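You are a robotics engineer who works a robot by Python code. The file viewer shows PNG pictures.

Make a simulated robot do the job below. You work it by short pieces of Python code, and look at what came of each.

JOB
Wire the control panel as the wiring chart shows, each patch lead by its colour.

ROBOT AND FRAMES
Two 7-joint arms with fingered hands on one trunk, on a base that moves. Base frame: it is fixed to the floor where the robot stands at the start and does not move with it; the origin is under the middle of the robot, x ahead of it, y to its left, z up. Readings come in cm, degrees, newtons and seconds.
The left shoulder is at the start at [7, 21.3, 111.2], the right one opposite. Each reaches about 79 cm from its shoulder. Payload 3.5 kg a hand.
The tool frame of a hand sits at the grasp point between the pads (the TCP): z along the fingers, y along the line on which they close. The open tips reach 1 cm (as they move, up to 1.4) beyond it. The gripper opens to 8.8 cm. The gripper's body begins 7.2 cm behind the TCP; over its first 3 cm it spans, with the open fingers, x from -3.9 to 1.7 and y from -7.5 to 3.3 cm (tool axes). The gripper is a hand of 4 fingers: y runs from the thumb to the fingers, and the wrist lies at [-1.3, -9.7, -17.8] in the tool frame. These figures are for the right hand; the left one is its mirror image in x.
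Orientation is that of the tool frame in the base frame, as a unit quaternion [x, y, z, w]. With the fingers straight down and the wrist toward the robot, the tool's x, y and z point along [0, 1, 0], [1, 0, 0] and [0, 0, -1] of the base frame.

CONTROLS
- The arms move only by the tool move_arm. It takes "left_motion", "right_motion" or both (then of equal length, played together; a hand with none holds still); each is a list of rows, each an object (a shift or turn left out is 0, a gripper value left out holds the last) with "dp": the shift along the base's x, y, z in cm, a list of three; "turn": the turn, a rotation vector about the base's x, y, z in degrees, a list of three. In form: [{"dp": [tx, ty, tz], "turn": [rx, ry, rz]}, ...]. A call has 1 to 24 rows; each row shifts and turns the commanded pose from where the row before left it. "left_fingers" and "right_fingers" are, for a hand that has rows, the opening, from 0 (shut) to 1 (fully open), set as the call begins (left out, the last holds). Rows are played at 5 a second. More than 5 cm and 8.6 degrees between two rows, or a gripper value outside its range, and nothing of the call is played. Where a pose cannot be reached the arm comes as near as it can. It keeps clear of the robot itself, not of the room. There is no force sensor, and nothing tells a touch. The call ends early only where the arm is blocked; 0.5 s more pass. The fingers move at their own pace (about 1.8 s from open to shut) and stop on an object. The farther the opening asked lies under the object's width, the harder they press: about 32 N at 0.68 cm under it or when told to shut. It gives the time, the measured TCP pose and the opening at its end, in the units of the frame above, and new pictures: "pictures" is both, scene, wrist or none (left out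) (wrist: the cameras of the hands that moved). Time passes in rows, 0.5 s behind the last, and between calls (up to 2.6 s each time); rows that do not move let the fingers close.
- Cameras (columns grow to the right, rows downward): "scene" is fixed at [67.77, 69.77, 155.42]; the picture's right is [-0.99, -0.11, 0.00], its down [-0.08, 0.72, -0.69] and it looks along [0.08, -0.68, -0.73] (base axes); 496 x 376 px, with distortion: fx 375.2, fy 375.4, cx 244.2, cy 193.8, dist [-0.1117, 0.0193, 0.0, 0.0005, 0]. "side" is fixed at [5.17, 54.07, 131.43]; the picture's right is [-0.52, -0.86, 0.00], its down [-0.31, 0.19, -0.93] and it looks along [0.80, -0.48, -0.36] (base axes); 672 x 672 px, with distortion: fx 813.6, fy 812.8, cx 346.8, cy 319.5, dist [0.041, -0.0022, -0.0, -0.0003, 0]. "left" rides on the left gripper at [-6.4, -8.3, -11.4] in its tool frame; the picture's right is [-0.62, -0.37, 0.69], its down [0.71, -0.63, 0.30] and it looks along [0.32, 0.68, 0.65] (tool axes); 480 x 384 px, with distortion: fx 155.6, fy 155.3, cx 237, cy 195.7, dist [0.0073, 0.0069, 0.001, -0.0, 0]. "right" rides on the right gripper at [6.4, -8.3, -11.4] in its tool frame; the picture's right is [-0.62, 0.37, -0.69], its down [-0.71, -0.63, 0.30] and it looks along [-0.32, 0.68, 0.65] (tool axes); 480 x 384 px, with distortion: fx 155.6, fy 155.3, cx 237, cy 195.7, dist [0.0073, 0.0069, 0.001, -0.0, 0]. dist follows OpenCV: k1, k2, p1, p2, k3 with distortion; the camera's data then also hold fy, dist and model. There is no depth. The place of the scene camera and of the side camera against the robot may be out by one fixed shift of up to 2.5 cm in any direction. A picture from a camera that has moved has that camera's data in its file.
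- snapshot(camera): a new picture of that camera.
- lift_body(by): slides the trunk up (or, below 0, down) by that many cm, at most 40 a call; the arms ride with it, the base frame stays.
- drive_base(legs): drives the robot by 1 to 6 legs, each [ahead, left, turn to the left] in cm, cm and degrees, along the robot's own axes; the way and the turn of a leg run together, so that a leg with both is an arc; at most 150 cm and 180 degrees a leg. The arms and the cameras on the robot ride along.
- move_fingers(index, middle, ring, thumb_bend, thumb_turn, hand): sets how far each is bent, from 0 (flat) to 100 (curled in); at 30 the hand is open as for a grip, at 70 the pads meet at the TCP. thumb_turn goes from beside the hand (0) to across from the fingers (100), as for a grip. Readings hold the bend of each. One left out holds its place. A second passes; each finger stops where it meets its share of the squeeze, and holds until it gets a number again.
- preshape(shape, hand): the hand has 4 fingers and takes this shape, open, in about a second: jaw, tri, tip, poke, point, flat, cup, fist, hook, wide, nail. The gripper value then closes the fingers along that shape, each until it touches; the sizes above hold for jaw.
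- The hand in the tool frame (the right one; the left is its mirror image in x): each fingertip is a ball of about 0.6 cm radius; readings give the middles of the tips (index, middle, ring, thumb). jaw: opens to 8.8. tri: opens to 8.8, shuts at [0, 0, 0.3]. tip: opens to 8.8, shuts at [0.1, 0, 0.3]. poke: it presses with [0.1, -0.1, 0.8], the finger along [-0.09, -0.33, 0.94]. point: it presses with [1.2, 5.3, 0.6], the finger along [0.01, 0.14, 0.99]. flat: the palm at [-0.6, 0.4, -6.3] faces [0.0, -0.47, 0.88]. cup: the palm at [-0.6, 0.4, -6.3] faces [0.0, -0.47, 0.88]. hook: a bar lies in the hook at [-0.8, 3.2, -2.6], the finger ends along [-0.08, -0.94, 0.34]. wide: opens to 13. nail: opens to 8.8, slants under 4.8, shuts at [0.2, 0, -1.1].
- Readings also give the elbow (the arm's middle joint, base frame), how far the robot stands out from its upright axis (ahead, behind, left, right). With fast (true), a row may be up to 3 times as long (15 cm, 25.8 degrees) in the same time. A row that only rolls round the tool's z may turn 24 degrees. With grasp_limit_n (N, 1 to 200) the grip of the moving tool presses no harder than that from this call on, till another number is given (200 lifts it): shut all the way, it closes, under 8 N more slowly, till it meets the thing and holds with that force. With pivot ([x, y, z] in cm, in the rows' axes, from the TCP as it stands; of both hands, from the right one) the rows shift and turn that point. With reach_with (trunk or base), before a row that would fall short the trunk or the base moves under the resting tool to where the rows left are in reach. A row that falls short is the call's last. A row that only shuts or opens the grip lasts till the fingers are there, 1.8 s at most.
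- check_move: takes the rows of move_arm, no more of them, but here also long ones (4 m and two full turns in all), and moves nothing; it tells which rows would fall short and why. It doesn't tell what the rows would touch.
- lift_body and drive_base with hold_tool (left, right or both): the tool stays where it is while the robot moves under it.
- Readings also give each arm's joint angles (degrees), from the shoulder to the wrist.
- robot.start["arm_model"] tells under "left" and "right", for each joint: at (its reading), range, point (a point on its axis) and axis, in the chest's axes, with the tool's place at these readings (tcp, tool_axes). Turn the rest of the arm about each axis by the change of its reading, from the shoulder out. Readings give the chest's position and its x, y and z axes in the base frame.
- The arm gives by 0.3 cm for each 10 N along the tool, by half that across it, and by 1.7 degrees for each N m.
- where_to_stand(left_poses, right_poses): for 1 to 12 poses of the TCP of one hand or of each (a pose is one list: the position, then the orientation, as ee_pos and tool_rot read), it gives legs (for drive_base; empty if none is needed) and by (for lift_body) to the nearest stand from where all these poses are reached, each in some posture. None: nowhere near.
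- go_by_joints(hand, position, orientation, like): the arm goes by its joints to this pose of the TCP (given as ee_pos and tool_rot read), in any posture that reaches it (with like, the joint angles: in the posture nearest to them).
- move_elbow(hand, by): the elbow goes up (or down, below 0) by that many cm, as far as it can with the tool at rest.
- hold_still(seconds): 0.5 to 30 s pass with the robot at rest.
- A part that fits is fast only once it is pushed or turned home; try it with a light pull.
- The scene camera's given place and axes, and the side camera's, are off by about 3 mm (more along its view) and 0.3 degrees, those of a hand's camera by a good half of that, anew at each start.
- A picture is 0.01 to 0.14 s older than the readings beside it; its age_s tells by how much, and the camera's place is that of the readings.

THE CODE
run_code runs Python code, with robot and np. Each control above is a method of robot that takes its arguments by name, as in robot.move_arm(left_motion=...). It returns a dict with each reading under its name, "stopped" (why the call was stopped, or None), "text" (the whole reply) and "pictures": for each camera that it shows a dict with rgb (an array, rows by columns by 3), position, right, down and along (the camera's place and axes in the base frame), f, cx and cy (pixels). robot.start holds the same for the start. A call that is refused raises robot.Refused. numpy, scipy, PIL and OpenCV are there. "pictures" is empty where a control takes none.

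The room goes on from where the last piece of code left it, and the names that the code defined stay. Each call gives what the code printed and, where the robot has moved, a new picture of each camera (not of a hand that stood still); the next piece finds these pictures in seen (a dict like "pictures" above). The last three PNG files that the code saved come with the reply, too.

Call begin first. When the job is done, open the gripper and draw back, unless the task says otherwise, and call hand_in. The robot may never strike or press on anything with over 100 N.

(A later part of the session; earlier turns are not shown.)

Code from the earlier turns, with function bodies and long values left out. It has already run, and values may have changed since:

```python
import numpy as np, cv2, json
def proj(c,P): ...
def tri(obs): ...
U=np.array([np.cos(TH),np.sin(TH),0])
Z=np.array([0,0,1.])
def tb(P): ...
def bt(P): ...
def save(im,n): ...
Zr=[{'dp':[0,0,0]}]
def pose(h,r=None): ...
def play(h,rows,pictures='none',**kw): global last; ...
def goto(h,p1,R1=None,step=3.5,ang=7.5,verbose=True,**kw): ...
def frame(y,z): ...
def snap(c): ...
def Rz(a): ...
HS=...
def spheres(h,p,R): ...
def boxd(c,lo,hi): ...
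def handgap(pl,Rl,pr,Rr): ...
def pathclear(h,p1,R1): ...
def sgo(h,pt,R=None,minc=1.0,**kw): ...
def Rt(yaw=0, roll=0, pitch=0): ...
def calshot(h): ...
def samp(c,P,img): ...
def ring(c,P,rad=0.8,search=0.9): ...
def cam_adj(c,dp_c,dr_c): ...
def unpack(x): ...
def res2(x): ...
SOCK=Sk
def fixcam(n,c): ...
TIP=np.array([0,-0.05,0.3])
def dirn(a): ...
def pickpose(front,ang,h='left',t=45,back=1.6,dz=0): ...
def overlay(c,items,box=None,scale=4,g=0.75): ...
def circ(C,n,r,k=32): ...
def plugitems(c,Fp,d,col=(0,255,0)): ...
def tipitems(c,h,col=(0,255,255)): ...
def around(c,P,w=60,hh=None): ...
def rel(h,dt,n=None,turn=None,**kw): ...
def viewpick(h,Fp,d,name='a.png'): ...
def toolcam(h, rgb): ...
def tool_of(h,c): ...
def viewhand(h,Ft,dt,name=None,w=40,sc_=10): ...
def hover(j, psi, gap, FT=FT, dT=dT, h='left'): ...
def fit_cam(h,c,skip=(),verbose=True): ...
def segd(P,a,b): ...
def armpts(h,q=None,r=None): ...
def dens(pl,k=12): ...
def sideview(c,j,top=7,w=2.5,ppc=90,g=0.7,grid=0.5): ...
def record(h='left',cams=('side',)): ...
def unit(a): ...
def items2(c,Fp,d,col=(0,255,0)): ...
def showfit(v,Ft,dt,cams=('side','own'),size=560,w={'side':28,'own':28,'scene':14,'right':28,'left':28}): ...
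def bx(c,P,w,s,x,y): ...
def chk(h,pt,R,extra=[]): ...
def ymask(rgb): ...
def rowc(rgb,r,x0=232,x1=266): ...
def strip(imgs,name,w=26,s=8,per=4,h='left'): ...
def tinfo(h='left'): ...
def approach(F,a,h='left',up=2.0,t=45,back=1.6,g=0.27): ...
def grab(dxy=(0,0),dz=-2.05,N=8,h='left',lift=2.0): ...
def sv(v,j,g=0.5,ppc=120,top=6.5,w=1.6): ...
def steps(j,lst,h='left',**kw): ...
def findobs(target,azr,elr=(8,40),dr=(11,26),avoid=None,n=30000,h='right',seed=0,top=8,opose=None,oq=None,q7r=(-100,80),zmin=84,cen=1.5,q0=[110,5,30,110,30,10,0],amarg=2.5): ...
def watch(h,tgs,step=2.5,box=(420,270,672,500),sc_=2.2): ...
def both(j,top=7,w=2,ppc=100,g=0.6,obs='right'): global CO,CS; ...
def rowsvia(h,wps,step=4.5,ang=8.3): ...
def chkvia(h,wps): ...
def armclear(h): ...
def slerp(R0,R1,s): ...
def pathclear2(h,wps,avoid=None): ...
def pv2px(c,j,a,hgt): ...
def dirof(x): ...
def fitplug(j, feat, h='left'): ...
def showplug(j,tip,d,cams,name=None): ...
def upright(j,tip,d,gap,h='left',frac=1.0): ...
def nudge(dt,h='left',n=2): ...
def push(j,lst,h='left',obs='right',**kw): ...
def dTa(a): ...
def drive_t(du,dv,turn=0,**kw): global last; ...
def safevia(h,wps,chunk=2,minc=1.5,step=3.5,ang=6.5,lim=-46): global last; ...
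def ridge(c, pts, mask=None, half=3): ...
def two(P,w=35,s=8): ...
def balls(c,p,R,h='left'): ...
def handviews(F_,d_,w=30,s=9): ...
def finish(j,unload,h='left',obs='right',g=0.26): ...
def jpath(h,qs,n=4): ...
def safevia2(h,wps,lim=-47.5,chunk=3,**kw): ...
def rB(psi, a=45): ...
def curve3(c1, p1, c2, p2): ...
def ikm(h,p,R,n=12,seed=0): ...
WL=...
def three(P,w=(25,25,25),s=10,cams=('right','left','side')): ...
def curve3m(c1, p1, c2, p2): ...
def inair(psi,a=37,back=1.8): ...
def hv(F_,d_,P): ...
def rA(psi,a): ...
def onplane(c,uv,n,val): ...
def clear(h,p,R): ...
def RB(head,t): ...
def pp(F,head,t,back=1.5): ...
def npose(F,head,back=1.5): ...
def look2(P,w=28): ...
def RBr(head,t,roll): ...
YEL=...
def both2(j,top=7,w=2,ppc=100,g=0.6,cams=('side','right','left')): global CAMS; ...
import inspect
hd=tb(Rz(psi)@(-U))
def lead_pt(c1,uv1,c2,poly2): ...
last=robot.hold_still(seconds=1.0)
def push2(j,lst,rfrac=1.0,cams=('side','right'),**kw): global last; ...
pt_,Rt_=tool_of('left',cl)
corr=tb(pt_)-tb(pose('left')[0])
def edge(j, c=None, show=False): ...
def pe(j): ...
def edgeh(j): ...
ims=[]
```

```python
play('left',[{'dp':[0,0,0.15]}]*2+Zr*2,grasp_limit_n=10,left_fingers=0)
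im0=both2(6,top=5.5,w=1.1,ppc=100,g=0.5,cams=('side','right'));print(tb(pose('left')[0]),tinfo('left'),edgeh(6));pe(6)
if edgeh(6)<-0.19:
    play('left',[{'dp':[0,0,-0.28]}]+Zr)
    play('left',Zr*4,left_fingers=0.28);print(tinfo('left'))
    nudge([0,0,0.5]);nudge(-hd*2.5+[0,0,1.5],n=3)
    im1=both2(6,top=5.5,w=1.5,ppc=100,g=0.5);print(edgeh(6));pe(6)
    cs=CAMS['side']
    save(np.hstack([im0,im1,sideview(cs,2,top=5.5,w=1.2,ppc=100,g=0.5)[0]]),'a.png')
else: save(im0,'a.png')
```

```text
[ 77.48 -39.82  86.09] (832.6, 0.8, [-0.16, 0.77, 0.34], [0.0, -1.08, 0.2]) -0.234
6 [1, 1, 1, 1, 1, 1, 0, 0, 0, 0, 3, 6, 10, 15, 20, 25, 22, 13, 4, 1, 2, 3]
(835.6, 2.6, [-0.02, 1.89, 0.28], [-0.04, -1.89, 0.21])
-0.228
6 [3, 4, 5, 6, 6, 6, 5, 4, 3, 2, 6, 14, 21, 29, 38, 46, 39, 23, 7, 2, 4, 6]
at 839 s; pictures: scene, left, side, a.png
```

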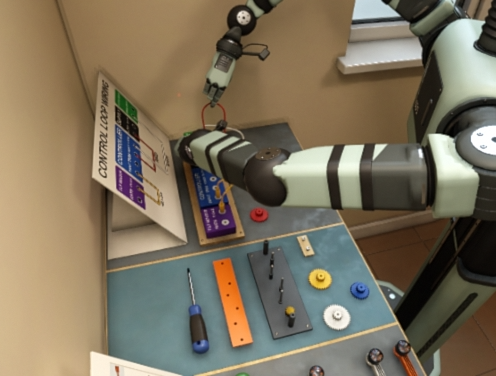

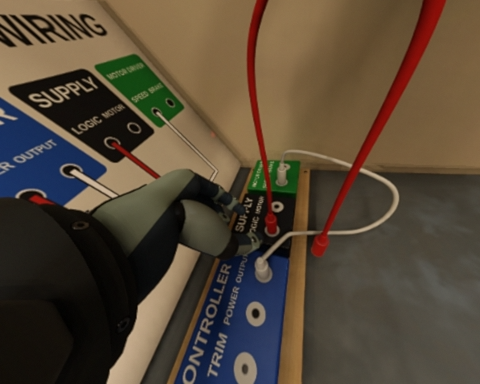

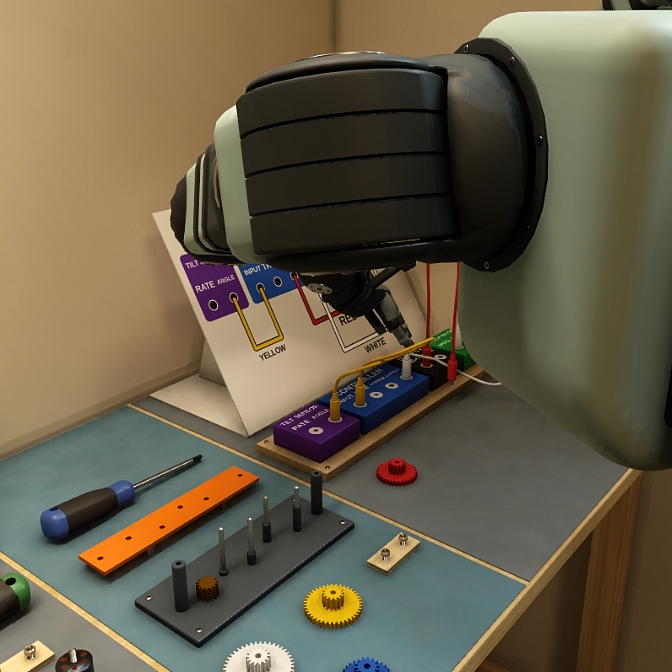

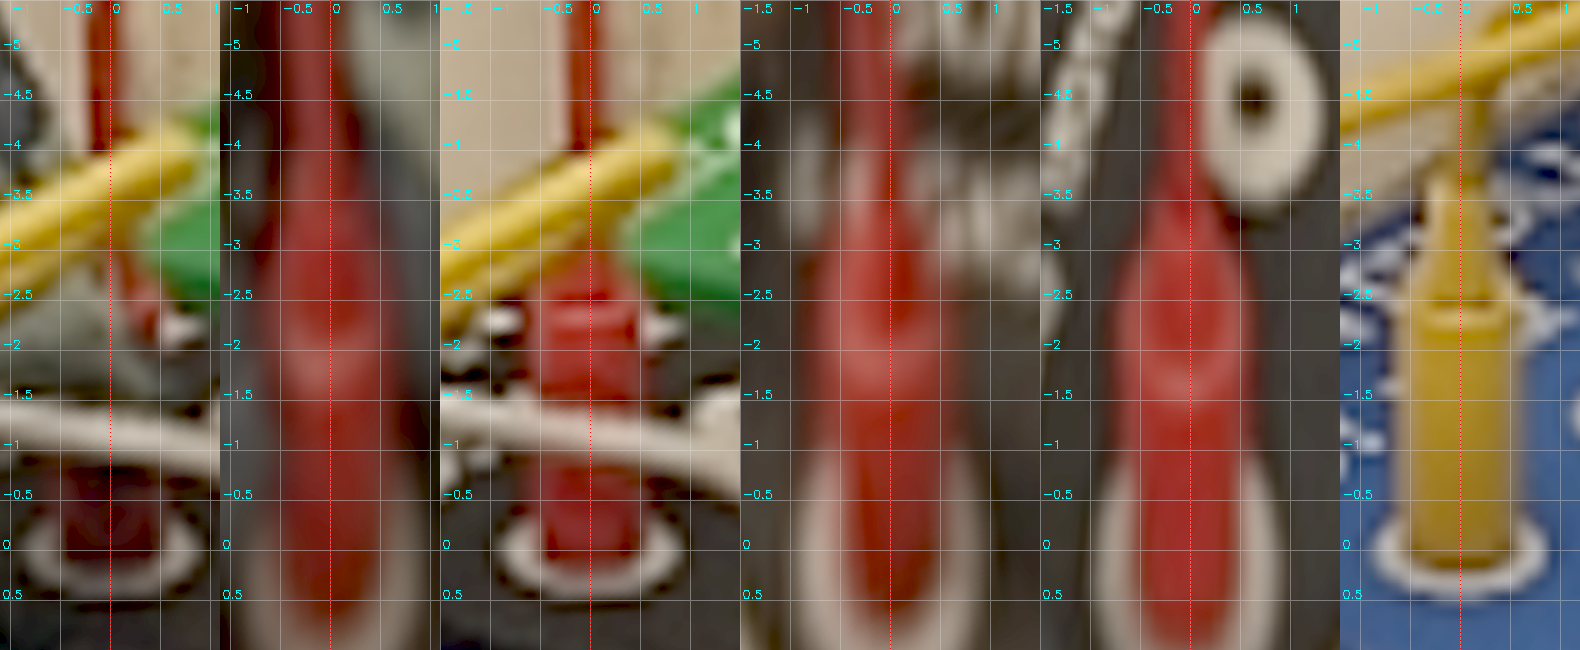

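```python
print(HS); print(np.round(YEL[::max(1,len(YEL)//14)],1)); print(np.round(WL[::max(1,len(WL)//14)],1))
print(tb(pose('right')[0]),last['right_joint angles'],tb(last['right_elbow']))
print({k:v for k,v in last.items() if 'chest' in k or 'fingertips' in k or 'bend' in k})
P0=np.array([72.2,-38.3,84])
cams={n:(fixcam(n,snap(n)) if n=='side' else fit_cam(n,snap(n),skip=(1,2,5,6,8))) for n in ('side','right','left')}
ims=[]
for n,c in cams.items():
    box=around(c,bt(P0),25);ims.append(overlay(c,[(bt(P0),(0,255,0))],box,10,g=.55));print(n,box)
save(np.hstack(ims),'a.png')
```

```text
[[  0.     1.2    0.3    0.65]
 [  0.    -1.2    0.3    0.65]
 [  0.    -2.1   -1.4    0.9 ]
 [  0.    -2.8   -4.2    1.  ]
 [  0.4   -2.5   -6.3    1.4 ]
 [  0.     2.1   -0.8    0.7 ]
 [  0.3    2.8   -2.8    0.7 ]
 [  0.5    2.7   -6.7    0.8 ]
 [ -1.     0.3   -2.4    0.7 ]
 [ -1.     2.6   -2.4    0.7 ]
 [ -2.4    0.2   -2.9    0.8 ]
 [ -2.5    2.3   -2.9    0.8 ]
 [ -2.6    2.5   -6.7    1.3 ]
 [ -1.3    0.    -7.7    2.5 ]
 [ -1.3   -3.    -9.5    2.8 ]
 [ -1.3   -5.3  -11.9    3.6 ]
 [ -1.3   -9.7  -17.8    4.6 ]
 [  7.    -8.8  -12.4    2.1 ]
 [  4.    -7.5  -12.     1.  ]]
[[ 77.3 -19.7  84. ]
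 [ 77.3 -19.7  87.3]
 [ 77.3 -19.7  89. ]
 [ 75.8 -20.6  90.3]
 [ 75.  -21.   91. ]
 [ 72.3 -22.7  92.7]
 [ 71.  -23.5  93.5]
 [ 68.  -24.8  95.2]
 [ 66.5 -25.5  96. ]
 [ 65.5 -23.8  96.7]
 [ 65.  -23.   97. ]
 [ 66.  -21.3  96.5]
 [ 66.5 -20.5  96.3]
 [ 69.5 -21.5  94.4]
 [ 71.  -22.   93.5]
 [ 73.7 -23.3  91.8]
 [ 75.  -24.   91. ]
 [ 76.5 -24.5  89.7]
 [ 77.3 -24.7  89. ]
 [ 77.3 -24.7  85.7]]
[[ 77.3 -34.9  84. ]
 [ 77.3 -34.9  86.6]
 [ 77.  -35.6  87.2]
 [ 76.3 -37.5  86.5]
 [ 75.4 -38.2  86.2]
 [ 74.4 -39.   86. ]
 [ 71.1 -40.9  84.5]
 [ 69.  -42.4  83.8]
 [ 66.  -45.   83. ]
 [ 65.  -47.5  84. ]
 [ 64.  -50.   85. ]
 [ 66.2 -52.2  87.2]
 [ 69.2 -52.   88.5]
 [ 76.  -49.   90. ]
 [ 76.6 -48.6  88.5]
 [ 77.3 -48.3  87. ]
 [ 77.3 -48.3  84.8]]
[ 74.66 -39.21 102.93] [128.0, 5.8, -7.3, 86.2, -46.8, -21.0, -84.8] [ 46.7  -36.29 138.85]
{'left_bend': [58.0, 93.0, 95.0, 58.0, 100.0], 'left_fingertips': [[-0.02, 1.89, 0.28], [0.74, -0.38, -4.03], [2.15, -0.71, -4.61], [-0.04, -1.89, 0.21]], 'right_bend': [65.0, 100.0, 100.0, 70.0, 100.0], 'right_fingertips': [[0.15, 0.53, 0.35], [-0.67, -0.25, -4.91], [-2.11, -0.49, -5.45], [0.03, -0.6, 0.44]], 'chest position': [29.17, 11.27, 122.84], 'chest axes': [[0.989, -0.1482, -0.0041], [0.1482, 0.989, 0.0006], [0.004, -0.0012, 1.0]]}
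right sockets [0, 3, 4, 7, 9] corr [-0.01 -0.01  0.1   0.04  0.05  0.04] cost 2.0
left sockets [4] corr [-0.02 -0.11  0.08  0.04 -0.01 -0.  ] cost 1.0
side (427, 352, 477, 402)
right (87, 179, 137, 229)
left (295, 227, 345, 277)
at 839 s; pictures: a.png
```

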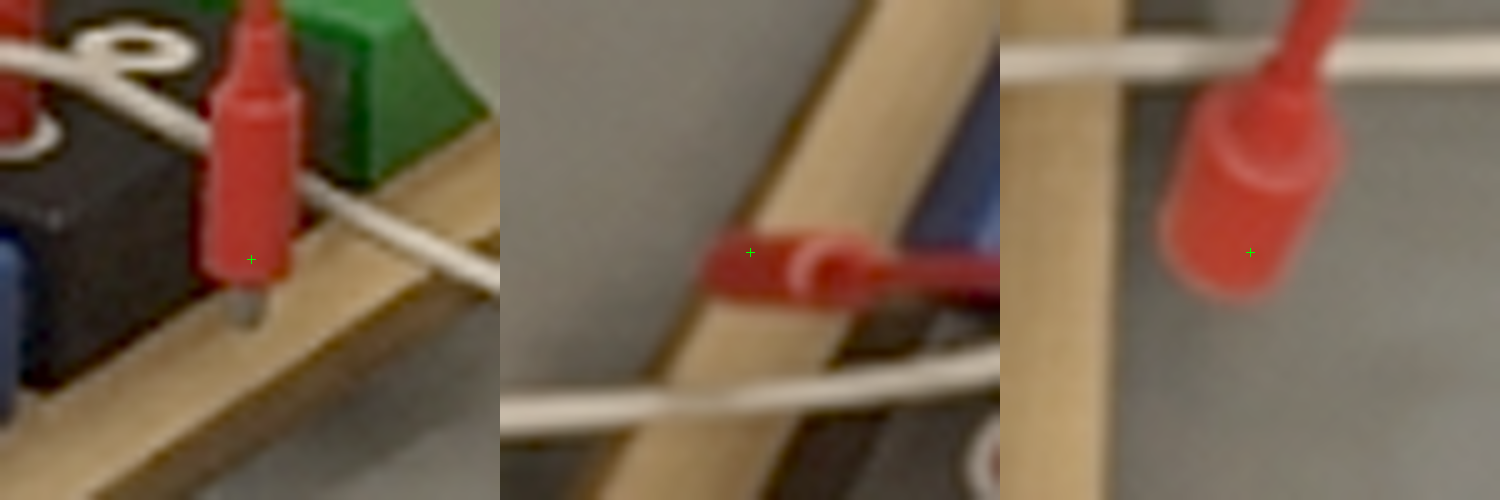

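```python
def tob(uv,n,k): 
    box=around(cams[n],bt(P0),25);return (cams[n],np.array(box[:2])+(np.array(uv)-[500*k,0]+.5)/10-.5)
for nm,o in (('rear',[tob((255,92),'side',0),tob((838,268),'right',1),tob((1272,135),'left',2)]),('front',[tob((247,268),'side',0),tob((742,268),'right',1),tob((1222,240),'left',2)])):
    P,e=tri(o);print(nm,tb(P),e)
def mind(h,p,R,pts,rad=0.2):
    c,r=spheres(h,p,R);return float((np.linalg.norm(c[:,None]-pts[None],axis=2)-r[:,None]).min()-rad)
J6=tb(SOCK[6]);res=[]
plug5=np.array([tb(SOCK[5])+[0,0,z] for z in np.linspace(0,2.6,6)])
for r in (5,6,7,8):
  for th in (110,125,140,155):
    dr=np.array([np.cos(np.radians(th)),np.sin(np.radians(th)),0]);pr=J6+r*dr;pr[2]=87.4+np.sqrt(15.8**2-r*r)
    Rr=rB(-25-(180-25-th),22)
    tipP=pr+2.4*dr-[0,0,20.0]
    if tipP[0]>73.9 or (tipP[0]>72.6 and tipP[2]<81.4): continue
    leg=np.array([(J6+[0,0,3.5])*(1-s)+pr*s for s in np.linspace(0,1,20)])
    for psi_ in (15,30,45,60,75,90):
      for a_ in (28,37):
        dd=dTa(a_);p_,R2=hover(4,psi_,0,TIP+1.9*dd,dd);p_=p_-tb(SOCK[4])+tipP;h_=tb(Rz(psi_)@(-U));m={}
        for b in (0,2.5):
            pp=bt(p_-h_*b+[0,0,b*.6])
            cc={k:v[0] for k,v in clear('left',pp,R2).items()}
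            cc.update(yel=mind('left',pp,R2,YEL),wh=mind('left',pp,R2,WL),p5=mind('left',pp,R2,plug5,.6),leg=mind('left',pp,R2,leg),oth=float(handgap(pp,R2,bt(pr),Rr))-1)
            for k in cc: m[k]=min(m.get(k,99),cc[k])
        k=min(m,key=m.get);res.append((round(m[k],1),k,r,th,psi_,a_,np.round(tipP,1).tolist(),{q:round(m[q],1) for q in('panel','yel','wh','p5','leg','oth')}))
res.sort(key=lambda x:-x[0])
for x in res[:14]: print(x)
```

```text
rear [ 72.36 -38.44  86.31] [0.03, 0.02, 0.03]
front [ 72.37 -38.51  83.71] [0.03, 0.05, 0.04]
(0.8, 'yel', 7, 155, 30, 28, [68.8, -36.0, 81.6], {'panel': 2.0, 'yel': 0.8, 'wh': 0.9, 'p5': 0.8, 'leg': 2.2, 'oth': 5.0})
(0.8, 'yel', 8, 155, 15, 28, [67.9, -35.5, 81.0], {'panel': 2.4, 'yel': 0.8, 'wh': 1.2, 'p5': 1.7, 'leg': 1.2, 'oth': 4.4})
(0.6, 'wh', 6, 140, 30, 28, [70.8, -34.5, 82.0], {'panel': 1.9, 'yel': 0.8, 'wh': 0.6, 'p5': 0.6, 'leg': 2.5, 'oth': 5.6})
(0.5, 'wh', 5, 155, 45, 28, [70.6, -36.8, 82.4], {'panel': 2.2, 'yel': 0.9, 'wh': 0.5, 'p5': 0.8, 'leg': 1.9, 'oth': 5.6})
(0.5, 'wh', 7, 155, 15, 28, [68.8, -36.0, 81.6], {'panel': 2.1, 'yel': 1.3, 'wh': 0.5, 'p5': 1.4, 'leg': 0.7, 'oth': 4.4})
(0.4, 'p5', 7, 125, 15, 28, [71.9, -32.2, 81.6], {'panel': 1.4, 'yel': 0.6, 'wh': 0.5, 'p5': 0.4, 'leg': 3.1, 'oth': 5.6})
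(0.4, 'yel', 7, 155, 30, 37, [68.8, -36.0, 81.6], {'panel': 1.4, 'yel': 0.4, 'wh': 0.6, 'p5': 0.4, 'leg': 2.5, 'oth': 5.2})
(0.4, 'yel', 8, 155, 15, 37, [67.9, -35.5, 81.0], {'panel': 1.8, 'yel': 0.4, 'wh': 0.7, 'p5': 1.1, 'leg': 1.4, 'oth': 4.6})
(0.3, 'p5', 6, 125, 30, 28, [72.5, -33.0, 82.0], {'panel': 1.4, 'yel': 0.4, 'wh': 0.7, 'p5': 0.3, 'leg': 3.4, 'oth': 6.2})
(0.3, 'wh', 6, 155, 15, 28, [69.7, -36.4, 82.0], {'panel': 2.1, 'yel': 1.9, 'wh': 0.3, 'p5': 0.9, 'leg': 0.4, 'oth': 4.4})
(0.3, 'p5', 7, 125, 15, 37, [71.9, -32.2, 81.6], {'panel': 0.8, 'yel': 0.4, 'wh': 0.5, 'p5': 0.3, 'leg': 3.5, 'oth': 5.9})
(0.2, 'p5', 5, 140, 45, 28, [71.6, -35.2, 82.4], {'panel': 2.0, 'yel': 0.2, 'wh': 0.6, 'p5': 0.2, 'leg': 2.9, 'oth': 6.2})
(0.2, 'wh', 5, 155, 30, 28, [70.6, -36.8, 82.4], {'panel': 2.2, 'yel': 2.5, 'wh': 0.2, 'p5': 0.7, 'leg': 1.1, 'oth': 5.0})
(0.2, 'wh', 5, 155, 45, 37, [70.6, -36.8, 82.4], {'panel': 1.6, 'yel': 0.3, 'wh': 0.2, 'p5': 0.3, 'leg': 2.4, 'oth': 5.9})
at 839 s; pictures: none, as the robot has not moved
```

```python
nudge([0.6,0.6,3.5],n=3)
w=[(np.array([79.5,-32,96.0]),rA(30,30))]
print(pathclear2('left',w,avoid=YEL),chkvia('left',w))
sgo('left',*w[0])
pr=np.array([72.7,-36.0,102.05]);Rr=rB(-40,20)
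print(pathclear('right',bt(pr),Rr),chkvia('right',[(pr,Rr)]))
goto('right',bt(pr),Rr,step=0.7,ang=2.5);last=robot.hold_still(seconds=3)
print(tinfo('right'))
P0=np.array([70.8,-34.5,84.3])
def view3(P0):
    global cams,BOX
    cams={n:(fixcam(n,snap(n)) if n=='side' else fit_cam(n,snap(n),skip=(1,2,5,6,8))) for n in ('side','right','left')}
    BOX={n:around(c,bt(P0),25) for n,c in cams.items()}
    return np.hstack([overlay(c,[(bt(P0),(0,255,0))],BOX[n],10,g=.55) for n,c in cams.items()])
def tri3(*uvs):
    o=[(cams[n],np.array(BOX[n][:2])+(np.array(uv)-[500*k,0]+.5)/10-.5) for k,(n,uv) in enumerate(zip(cams,uvs)) if uv is not None]
    P,e=tri(o);print(tb(P),e);return tb(P)
save(view3(P0),'a.png');CAMS['side']=cams['side'];print(edgeh(6))
```

```text
{'table': 10.6, 'panel': 6.7, 'wall': 17.7, 'back': 19.9, 'chart': 7.1, 'posts': 21.6, 'chart2': 35.5, 'other': 3.3, 'lead': 8.5} every row is in reach
left at [ 79.22 -31.95  96.05] err [ 0.28 -0.05 -0.05] [-0.1  -0.02 -0.07] q [85.8, 18.8, 81.7, 70.4, 34.0, -8.6, -55.4] elbow [ 75.75   7.58 120.51] gap 2.6
{'table': 21.1, 'panel': 17.3, 'wall': 7.3, 'back': 30.2, 'chart': 20.8, 'posts': 30.7, 'chart2': 54.8, 'other': np.float64(5.7)} every row is in reach
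right at [ 72.58 -36.06 102.04] err [0.12 0.06 0.01] [-0.09 -0.39 -0.16] q [135.0, 0.5, -6.0, 102.5, -38.3, -5.9, -76.5] elbow [ 46.32 -33.   141.58] gap 0.0
(846.7, 0.0, [0.15, 0.53, 0.35], [0.03, -0.6, 0.44])
right sockets [3, 4, 7, 9] corr [ 0.04  0.05  0.25  0.03  0.09 -0.01] cost 4.4
left sockets [3, 4] corr [ 0.01 -0.03  0.02  0.02  0.   -0.  ] cost 0.1
-0.222
at 848 s; pictures: scene, right, left, side, a.png
```

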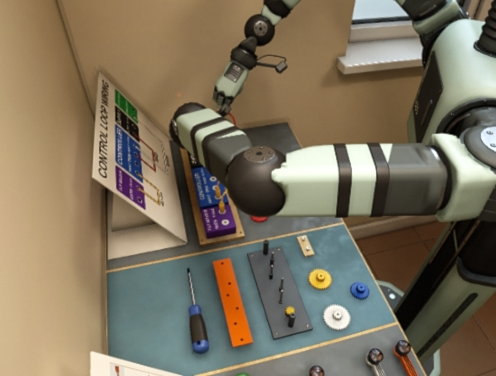

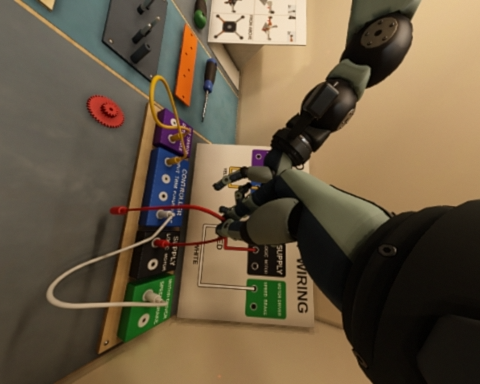

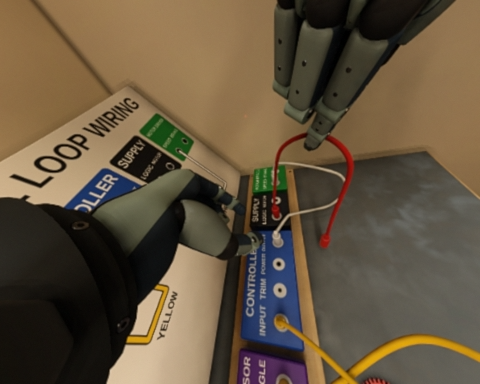

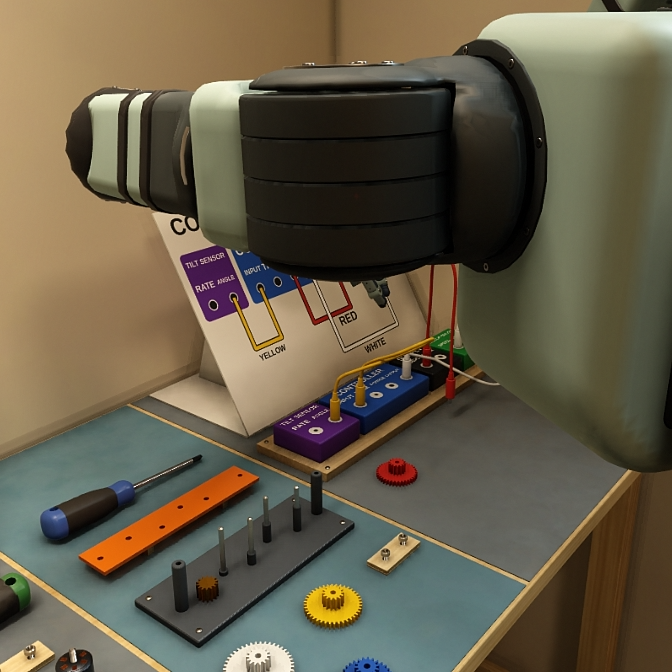

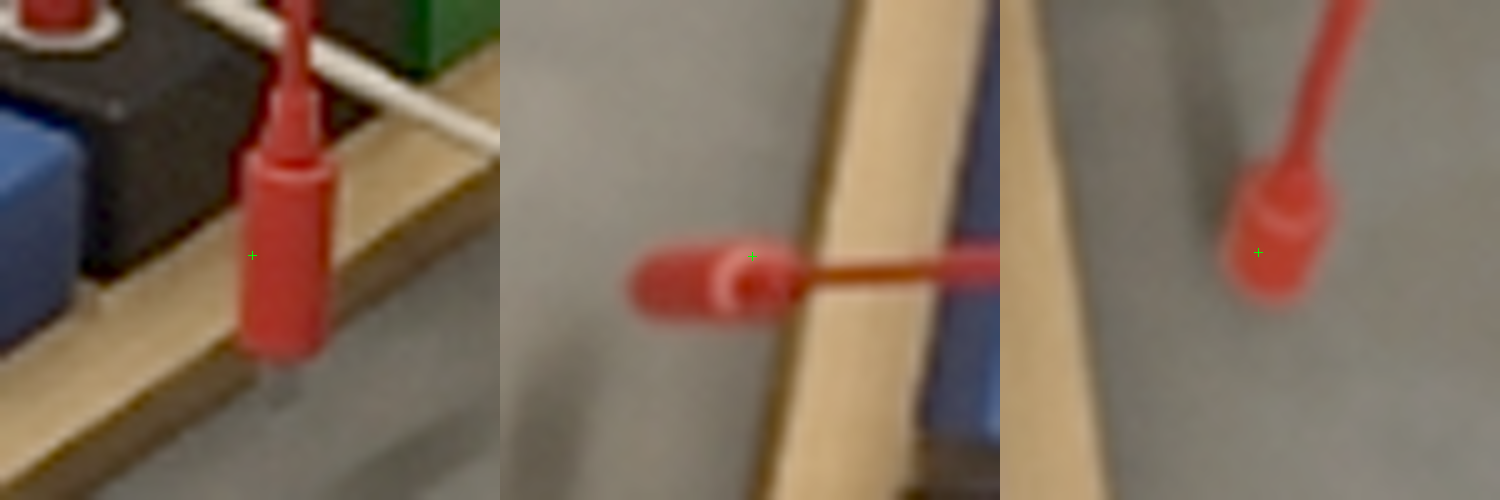

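```python
rear=tri3((291,163),(760,280),(1285,197));front=tri3((283,346),(668,286),(1265,270))
ims=[]
for n,P,w_,s in (('side',[72,-25,91],80,4),('right',[72,-25,91],80,4),('left',[72,-28,91],160,2)):
    c=cams[n];ims.append(overlay(c,[(np.array([bt(p) for p in YEL]),(0,255,0)),(np.array([bt(p) for p in WL]),(0,255,255))],around(c,bt(np.array(P,float)),w_),s,g=.6))
save(np.hstack(ims),'a.png')
```

```text
[ 70.49 -34.87  85.52] [0.05, 0.05, 0.05]
[ 70.49 -34.91  82.85] [0.08, 0.1, 0.11]
at 848 s; pictures: a.png
```

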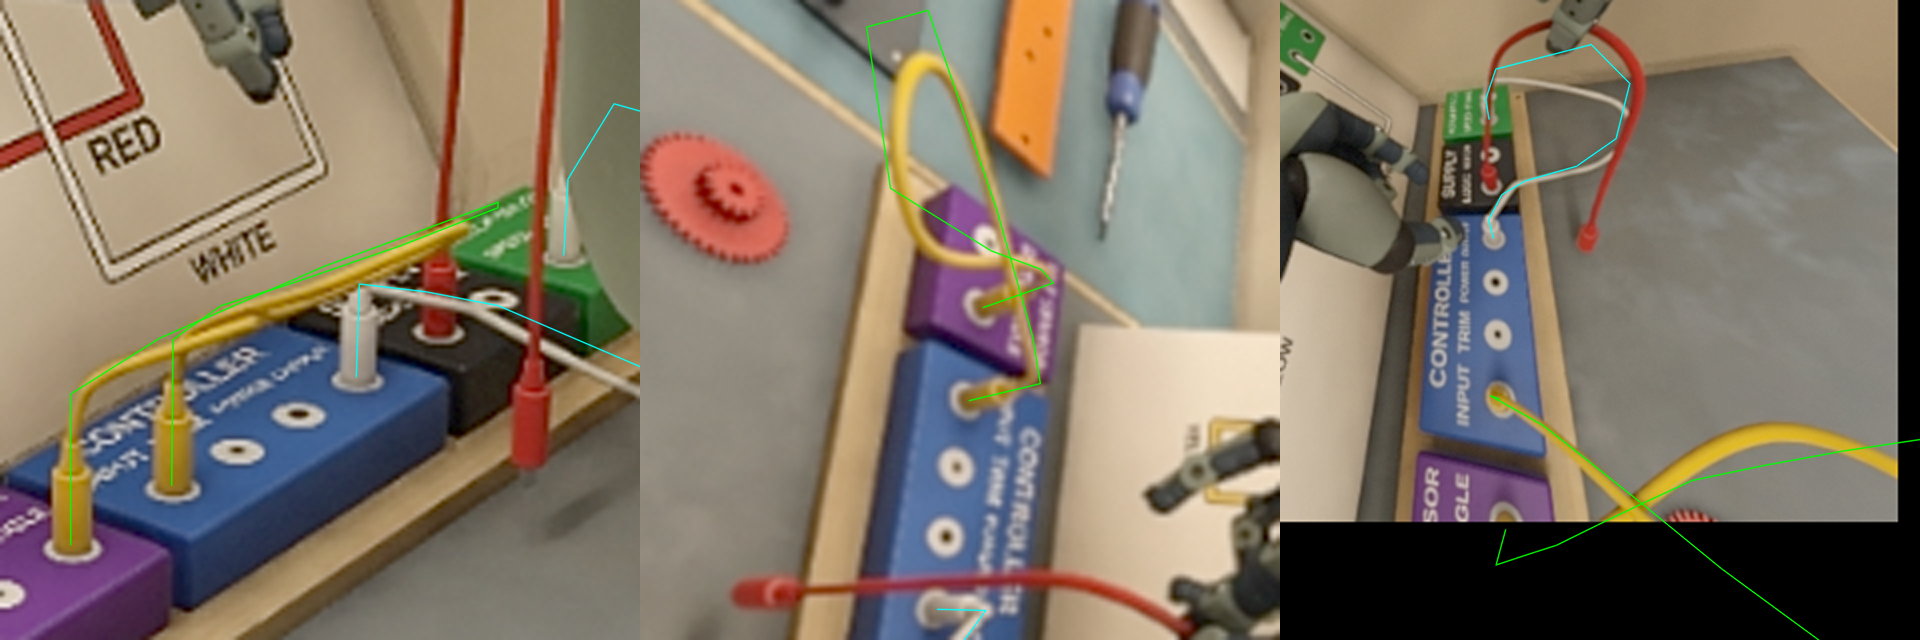

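```python
tipP=np.array([70.49,-34.9,82.88-0.95]);pr=tb(pose('right')[0])
leg=np.array([(J6+[0,0,3.5])*(1-s)+pr*s for s in np.linspace(0,1,20)])
def grasp_at(tipP,psi_,a_,back=1.9):
    dd=dTa(a_);p_,R2=hover(4,psi_,0,TIP+back*dd,dd);return p_-tb(SOCK[4])+tipP,R2,tb(Rz(psi_)@(-U))
def pathmin(wps):
    p0,R0=pose('left');m={}
    for pt,R1 in wps:
        p1=bt(pt)
        for s in np.linspace(0,1,10):
            pp=p0+(p1-p0)*s;R2=slerp(R0,R1,s);cc={k:v[0] for k,v in clear('left',pp,R2).items()}
            cc.update(yel=mind('left',pp,R2,YEL),wh=mind('left',pp,R2,WL),p5=mind('left',pp,R2,plug5,.6),leg=mind('left',pp,R2,leg),oth=float(handgap(pp,R2,*pose('right'))))
            for k in cc: m[k]=min(m.get(k,99),cc[k])
        p0,R0=p1,R1
    return {k:round(m[k],1) for k in('table','panel','yel','wh','p5','leg','oth')}
for psi_ in (22,28,34):
    for a_ in (27,32):
        p_,R2,h_=grasp_at(tipP,psi_,a_)
        w=[(p_-h_*3.5+[0,1.5,8],R2),(p_-h_*2.2+[0,0,2],R2),(p_-h_*1.5+[0,0,0.3],R2),(p_,R2)]
        print(psi_,a_,p_,pathmin(w),chkvia('left',w))
```

```text
22 27 [ 70.64 -34.9   85.05] {'table': 4.1, 'panel': 1.8, 'yel': 1.3, 'wh': -0.2, 'p5': -0.2, 'leg': 1.8, 'oth': 3.5} every row is in reach
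22 32 [ 70.66 -34.89  85.03] {'table': 4.1, 'panel': 1.5, 'yel': 0.9, 'wh': -0.4, 'p5': -0.5, 'leg': 1.9, 'oth': 4.1} every row is in reach
28 27 [ 70.63 -34.88  85.05] {'table': 4.1, 'panel': 1.8, 'yel': 1.1, 'wh': 0.0, 'p5': -0.2, 'leg': 2.2, 'oth': 3.7} every row is in reach
28 32 [ 70.65 -34.87  85.03] {'table': 4.1, 'panel': 1.5, 'yel': 0.5, 'wh': -0.1, 'p5': -0.4, 'leg': 2.3, 'oth': 4.3} every row is in reach
34 27 [ 70.63 -34.87  85.05] {'table': 4.1, 'panel': 1.8, 'yel': 0.4, 'wh': 0.5, 'p5': 0.2, 'leg': 2.5, 'oth': 3.9} every row is in reach
34 32 [ 70.65 -34.85  85.03] {'table': 4.1, 'panel': 1.5, 'yel': 0.0, 'wh': 0.5, 'p5': 0.1, 'leg': 2.7, 'oth': 4.5} every row is in reach
at 849 s; pictures: scene, side
```

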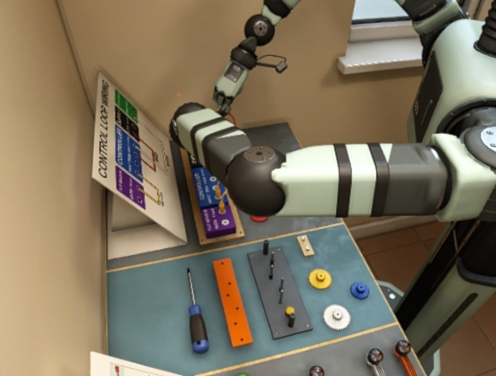

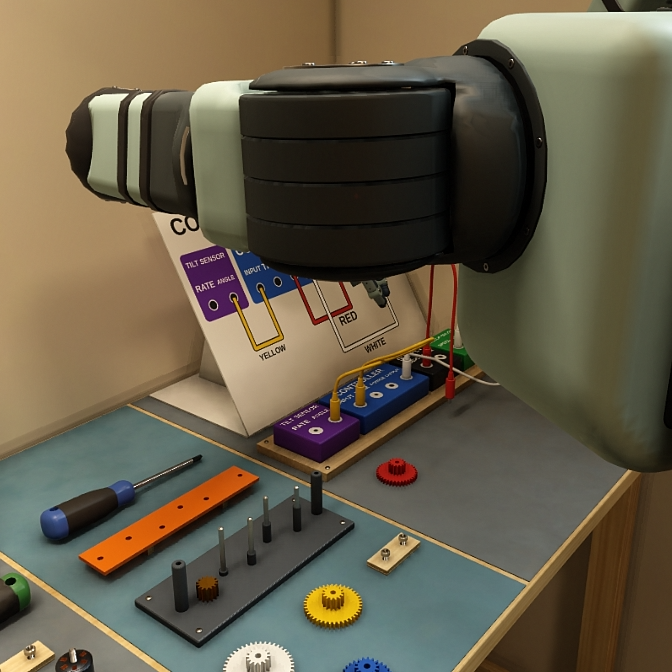

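```python
for psi_ in (26,30,33):
    for a_ in (27,30,33):
        p_,R2,h_=grasp_at(tipP,psi_,a_)
        w=[(p_-h_*3.0+[0,1.0,8],R2),(p_-h_*1.0+[0,0,4],R2),(p_-h_*0.5+[0,0,0.8],R2),(p_,R2)]
        print(psi_,a_,pathmin(w))
```

```text
26 27 {'table': 4.1, 'panel': 1.8, 'yel': 1.3, 'wh': 0.8, 'p5': 0.8, 'leg': 1.1, 'oth': 3.0}
26 30 {'table': 4.1, 'panel': 1.7, 'yel': 1.0, 'wh': 0.7, 'p5': 0.6, 'leg': 1.4, 'oth': 3.4}
26 33 {'table': 4.1, 'panel': 1.5, 'yel': 0.5, 'wh': 0.4, 'p5': 0.5, 'leg': 1.6, 'oth': 3.8}
30 27 {'table': 4.1, 'panel': 1.8, 'yel': 0.9, 'wh': 0.9, 'p5': 0.7, 'leg': 1.4, 'oth': 3.2}
30 30 {'table': 4.1, 'panel': 1.7, 'yel': 0.7, 'wh': 0.8, 'p5': 0.6, 'leg': 1.7, 'oth': 3.5}
30 33 {'table': 4.1, 'panel': 1.5, 'yel': 0.3, 'wh': 0.5, 'p5': 0.5, 'leg': 1.9, 'oth': 3.9}
33 27 {'table': 4.1, 'panel': 1.8, 'yel': 0.5, 'wh': 1.0, 'p5': 0.8, 'leg': 1.7, 'oth': 3.3}
33 30 {'table': 4.1, 'panel': 1.7, 'yel': 0.4, 'wh': 0.9, 'p5': 0.7, 'leg': 1.9, 'oth': 3.6}
33 33 {'table': 4.1, 'panel': 1.5, 'yel': 0.1, 'wh': 0.7, 'p5': 0.6, 'leg': 2.2, 'oth': 4.0}
at 849 s; pictures: none, as the robot has not moved
```

```python
psi=29;a=30;back=1.9;d_=dTa(a);F_=TIP+back*d_
p_,Rh,hd=grasp_at(tipP,psi,a,back)
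w=[(p_-hd*3.0+[0,1.0,8],Rh),(p_-hd*1.2+[0,0,4],Rh)]
print(chkvia('left',w+[(p_,Rh)]))
goto('left',bt(w[0][0]),Rh,step=2);goto('left',bt(w[1][0]),Rh,step=1.0);last=robot.hold_still(seconds=1)
im=view3(np.array([70.49,-34.9,84.3]));save(im,'a.png')
pt_,Rt_=tool_of('left',cams['left']);corr=tb(pt_)-tb(pose('left')[0]);print(corr)
print(tb(pose('right')[0]))
```

```text
every row is in reach
left at [ 73.54 -32.54  93.08] err [-0.27  0.13 -0.04] [-0.19 -0.16 -0.02] q [82.2, 18.6, 80.3, 79.9, 30.7, 0.7, -52.8] elbow [ 75.59   7.91 118.21] gap 2.6
left at [ 71.65 -34.31  88.98] err [0.04 0.02 0.06] [0.29 0.27 0.13] q [77.2, 14.3, 79.0, 75.7, 26.6, 3.1, -55.5] elbow [ 74.23   5.45 115.7 ] gap 2.6
right sockets [7, 9] corr [ 0.06  0.03  0.19  0.07  0.08 -0.02] cost 3.5
left sockets [3, 4] corr [-0.01 -0.07 -0.    0.02  0.01  0.02] cost 0.6
Traceback (most recent call last):
  File "code217", line 7, in <module>
    pt_,Rt_=tool_of('left',cams['left']);corr=tb(pt_)-tb(pose('left')[0]);print(corr)
            ~~~~~~~^^^^^^^^^^^^^^^^^^^^^
  File "code22", line 12, in tool_of
    tc=toolcam(h,None);R=Rof(c).T@Rof(tc);return c['position']-R@tc['position'],R
  File "code22", line 9, in toolcam
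    c=dict(P0[h]);c['position']=NOM[h][0];c['right'],c['down'],c['along']=NOM[h][1].T;c['rgb']=rgb
           ~~^^^
IndexError: only integers, slices (`:`), ellipsis (`...`), numpy.newaxis (`None`) and integer or boolean arrays are valid indices
at 852 s; pictures: scene, left, side, a.png
```

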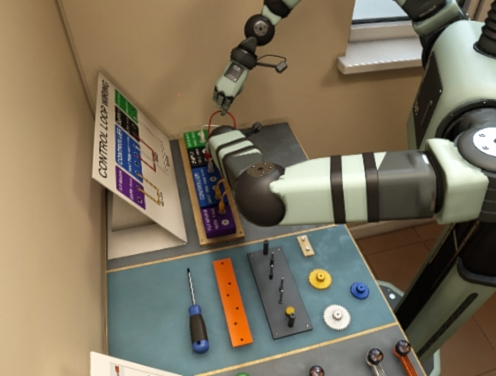

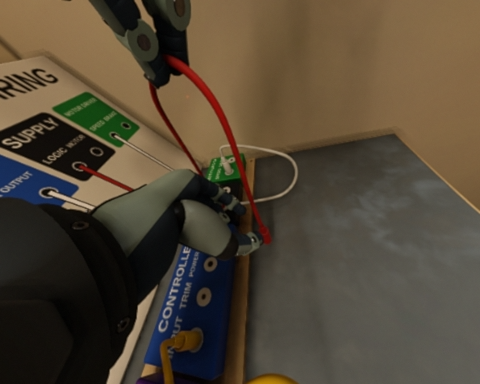

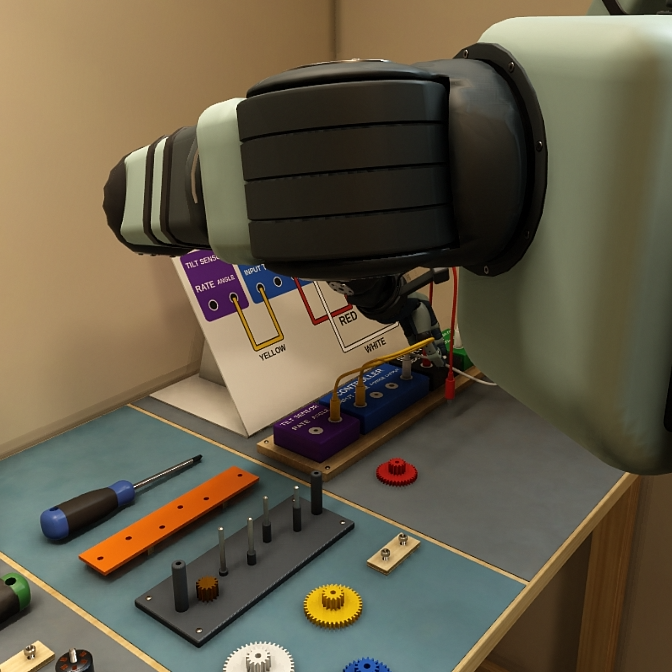

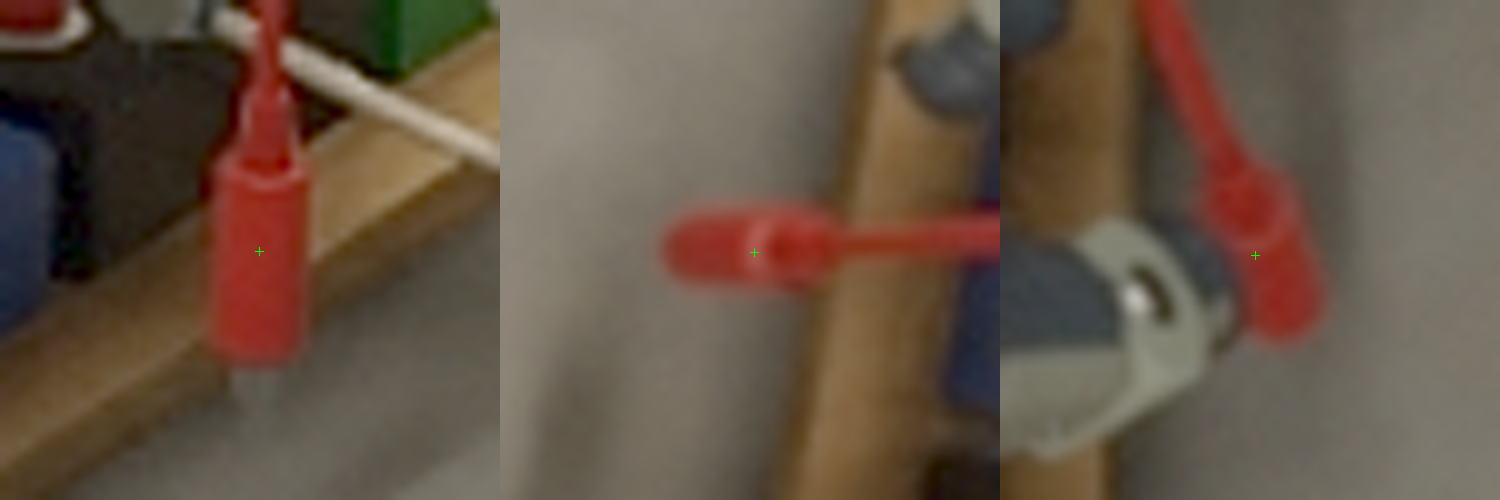

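```python
P0=robot.start['pictures'];print(P0.keys());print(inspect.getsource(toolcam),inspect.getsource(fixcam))
pt_,Rt_=tool_of('left',cams['left']);corr=tb(pt_)-tb(pose('left')[0]);print(corr,tb(pose('right')[0]))
rear=tri3((263,163),(792,246),(1251,204));front=tri3((257,347),(700,248),(1284,310))
```

```text
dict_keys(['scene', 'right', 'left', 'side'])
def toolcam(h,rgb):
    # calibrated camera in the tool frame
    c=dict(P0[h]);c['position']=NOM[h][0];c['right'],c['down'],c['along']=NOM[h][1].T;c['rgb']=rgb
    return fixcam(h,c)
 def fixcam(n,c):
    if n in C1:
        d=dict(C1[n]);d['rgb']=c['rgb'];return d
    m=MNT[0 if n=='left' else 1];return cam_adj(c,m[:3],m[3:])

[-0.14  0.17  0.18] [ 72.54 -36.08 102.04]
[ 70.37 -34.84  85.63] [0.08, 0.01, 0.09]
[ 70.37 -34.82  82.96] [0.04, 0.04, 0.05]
at 852 s; pictures: none, as the robot has not moved
```

```python
tipP=np.array([70.38,-34.84,82.98-0.95]);p_,Rh,hd=grasp_at(tipP,psi,a,back);tgt=p_-corr*0.8
goto('left',bt(tgt-hd*0.5+[0,0,0.8]),Rh,step=0.9);goto('left',bt(tgt-hd*0.1),Rh,step=0.4);last=robot.hold_still(seconds=1.5)
print(tgt,tb(pose('left')[0]))
save(hv(F_,d_,bt(tipP+[0,0,2.5])),'b.png')
```

```text
left at [ 71.05 -34.57  85.84] err [ 0.03 -0.13 -0.04] [-0.3   0.23  0.16] q [74.3, 11.5, 76.8, 71.2, 23.7, 2.7, -57.2] elbow [ 73.53   4.92 113.92] gap 2.6
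left at [ 70.66 -35.04  84.94] err [0.07 0.15 0.06] [0.22 0.02 0.24] q [73.1, 10.5, 76.3, 69.5, 22.2, 2.4, -57.9] elbow [ 72.88   4.54 113.49] gap 2.6
[ 70.65 -34.94  85.  ] [ 70.7  -35.02  84.96]
at 856 s; pictures: scene, left, side, b.png
```

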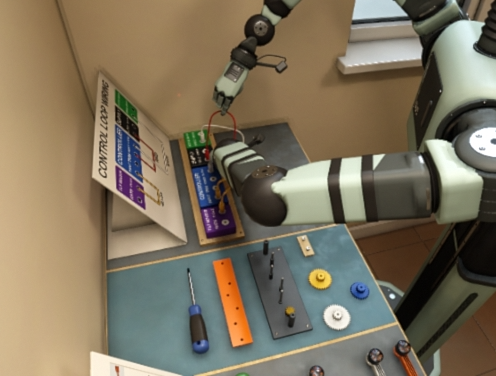

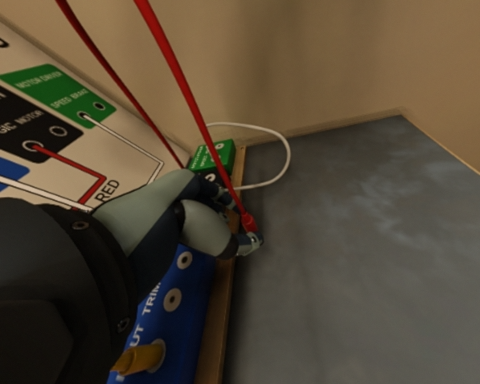

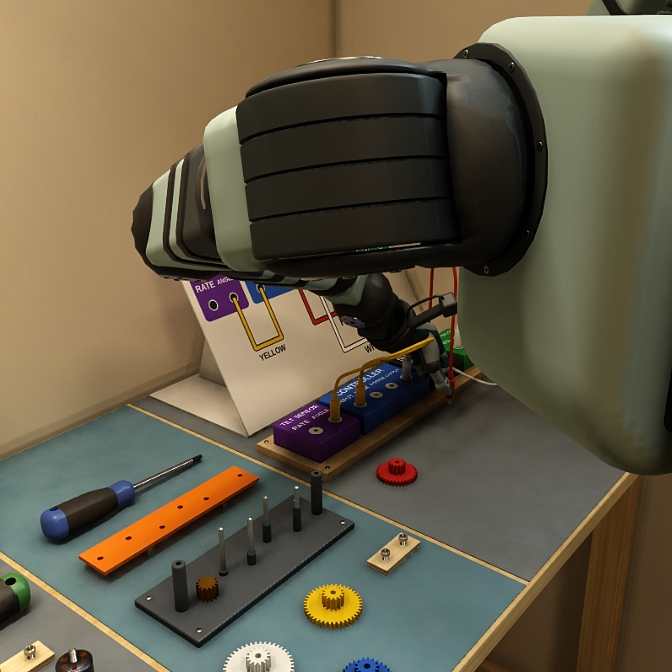

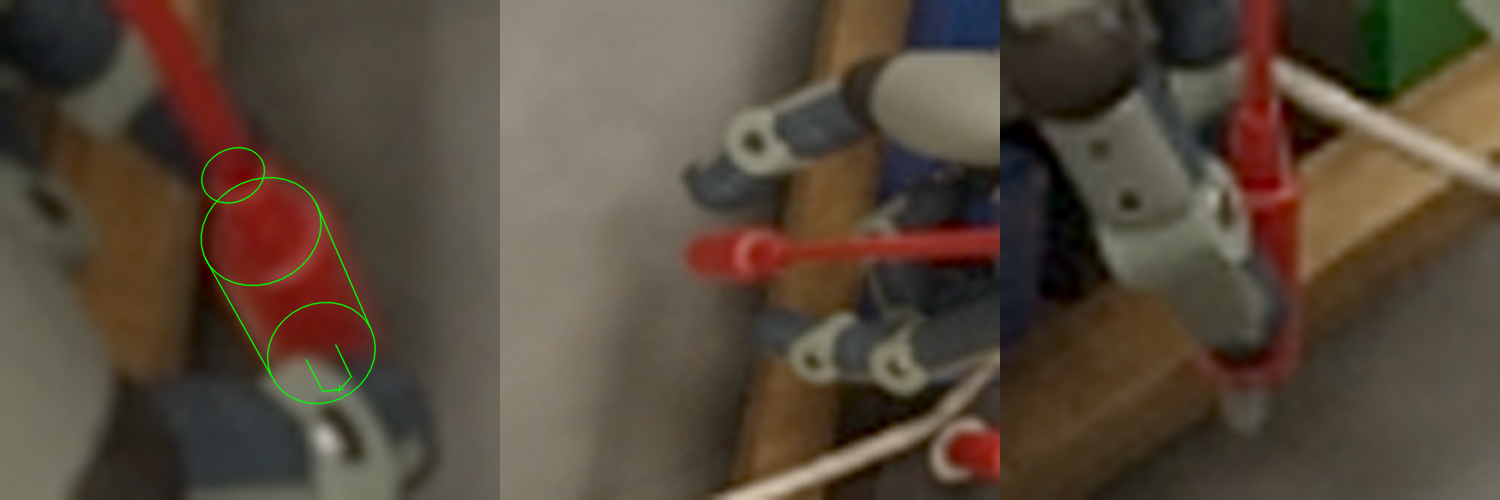

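```python
nudge(hd*0.04)
play('left',Zr*3,left_fingers=0,grasp_limit_n=8);print(tinfo('left'))
play('left',Zr*3);print(tinfo('left'))
save(hv(F_,d_,bt(tipP+[0,0,2.5])),'b.png')
```

```text
(858.5, 0.76, [-0.03, 0.78, 0.26], [0.0, -1.21, 0.17])
(859.2, 0.76, [-0.03, 0.78, 0.26], [-0.03, -1.1, 0.25])
at 859 s; pictures: scene, left, side, b.png
```

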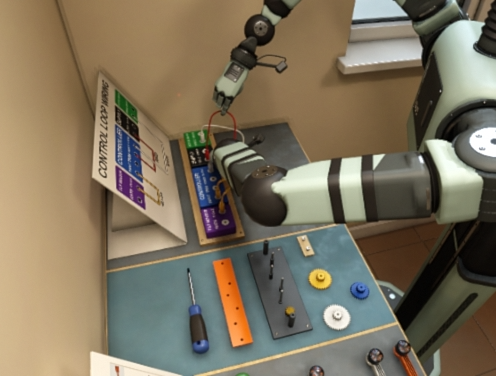

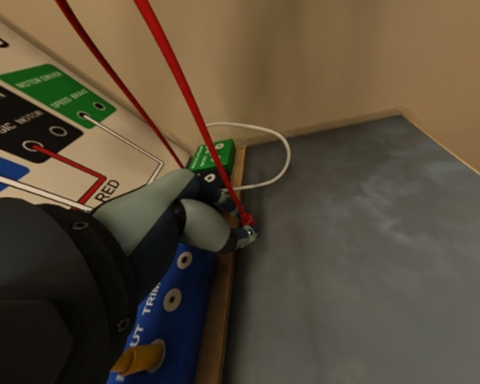

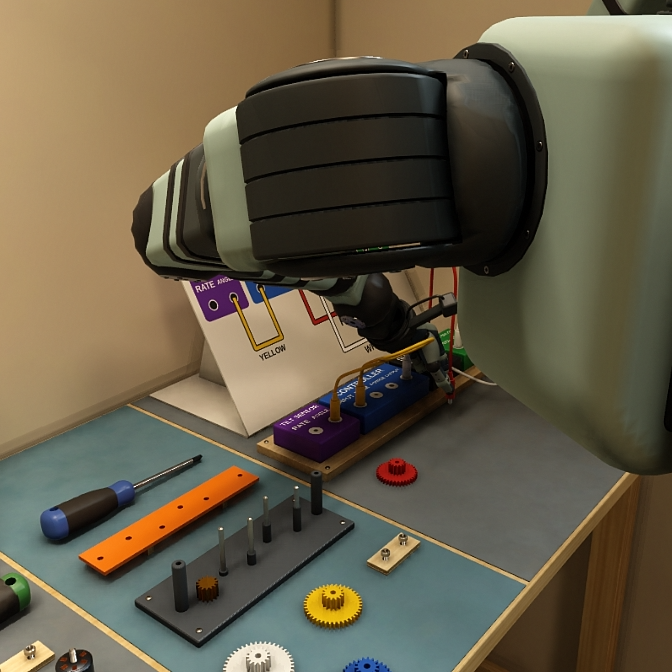

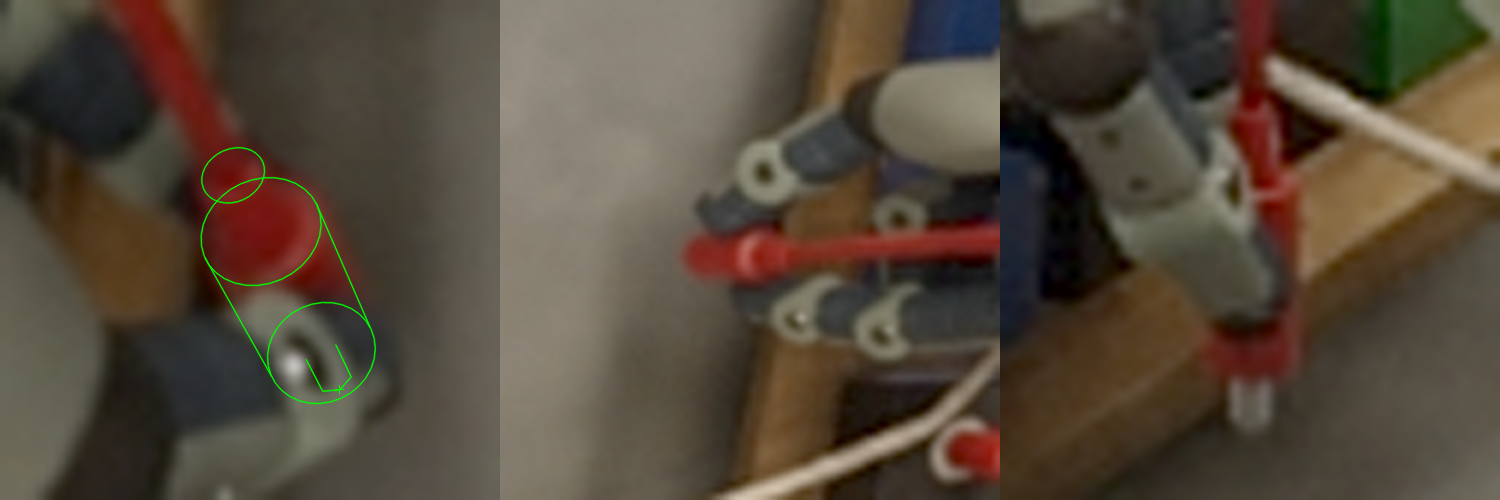

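```python
for psi_ in (29,38,46):
    ph,R4=hover(4,psi_,0,F_,d_);pc=tb(pose('left')[0])
    w=[(pc+[0,0.5,4.8],Rh),(ph+[-3,0,2.5],R4),(ph+[0,0,2.2],R4),(ph+[0,0,-1.3],R4)]
    pp=bt(w[-1][0])
    print(psi_,ph,pathmin(w),'final',[round(mind('left',pp,R4,X,rr),1) for X,rr in((YEL,.2),(WL,.2),(plug5,.6))],chkvia('left',w))
```

```text
29 [ 77.42 -31.49  86.99] {'table': 4.0, 'panel': 0.9, 'yel': 0.8, 'wh': 0.7, 'p5': 0.9, 'leg': 1.2, 'oth': 3.8} final [2.2, 1.4, 1.0] every row is in reach
38 [ 77.42 -31.47  86.99] {'table': 4.0, 'panel': 0.9, 'yel': 0.8, 'wh': 0.7, 'p5': 0.9, 'leg': 1.2, 'oth': 3.8} final [2.1, 1.7, 1.3] every row is in reach
46 [ 77.41 -31.45  86.99] {'table': 4.0, 'panel': 0.9, 'yel': 0.8, 'wh': 0.7, 'p5': 0.9, 'leg': 1.2, 'oth': 3.8} final [1.6, 1.8, 1.4] every row is in reach
at 859 s; pictures: scene, side
```

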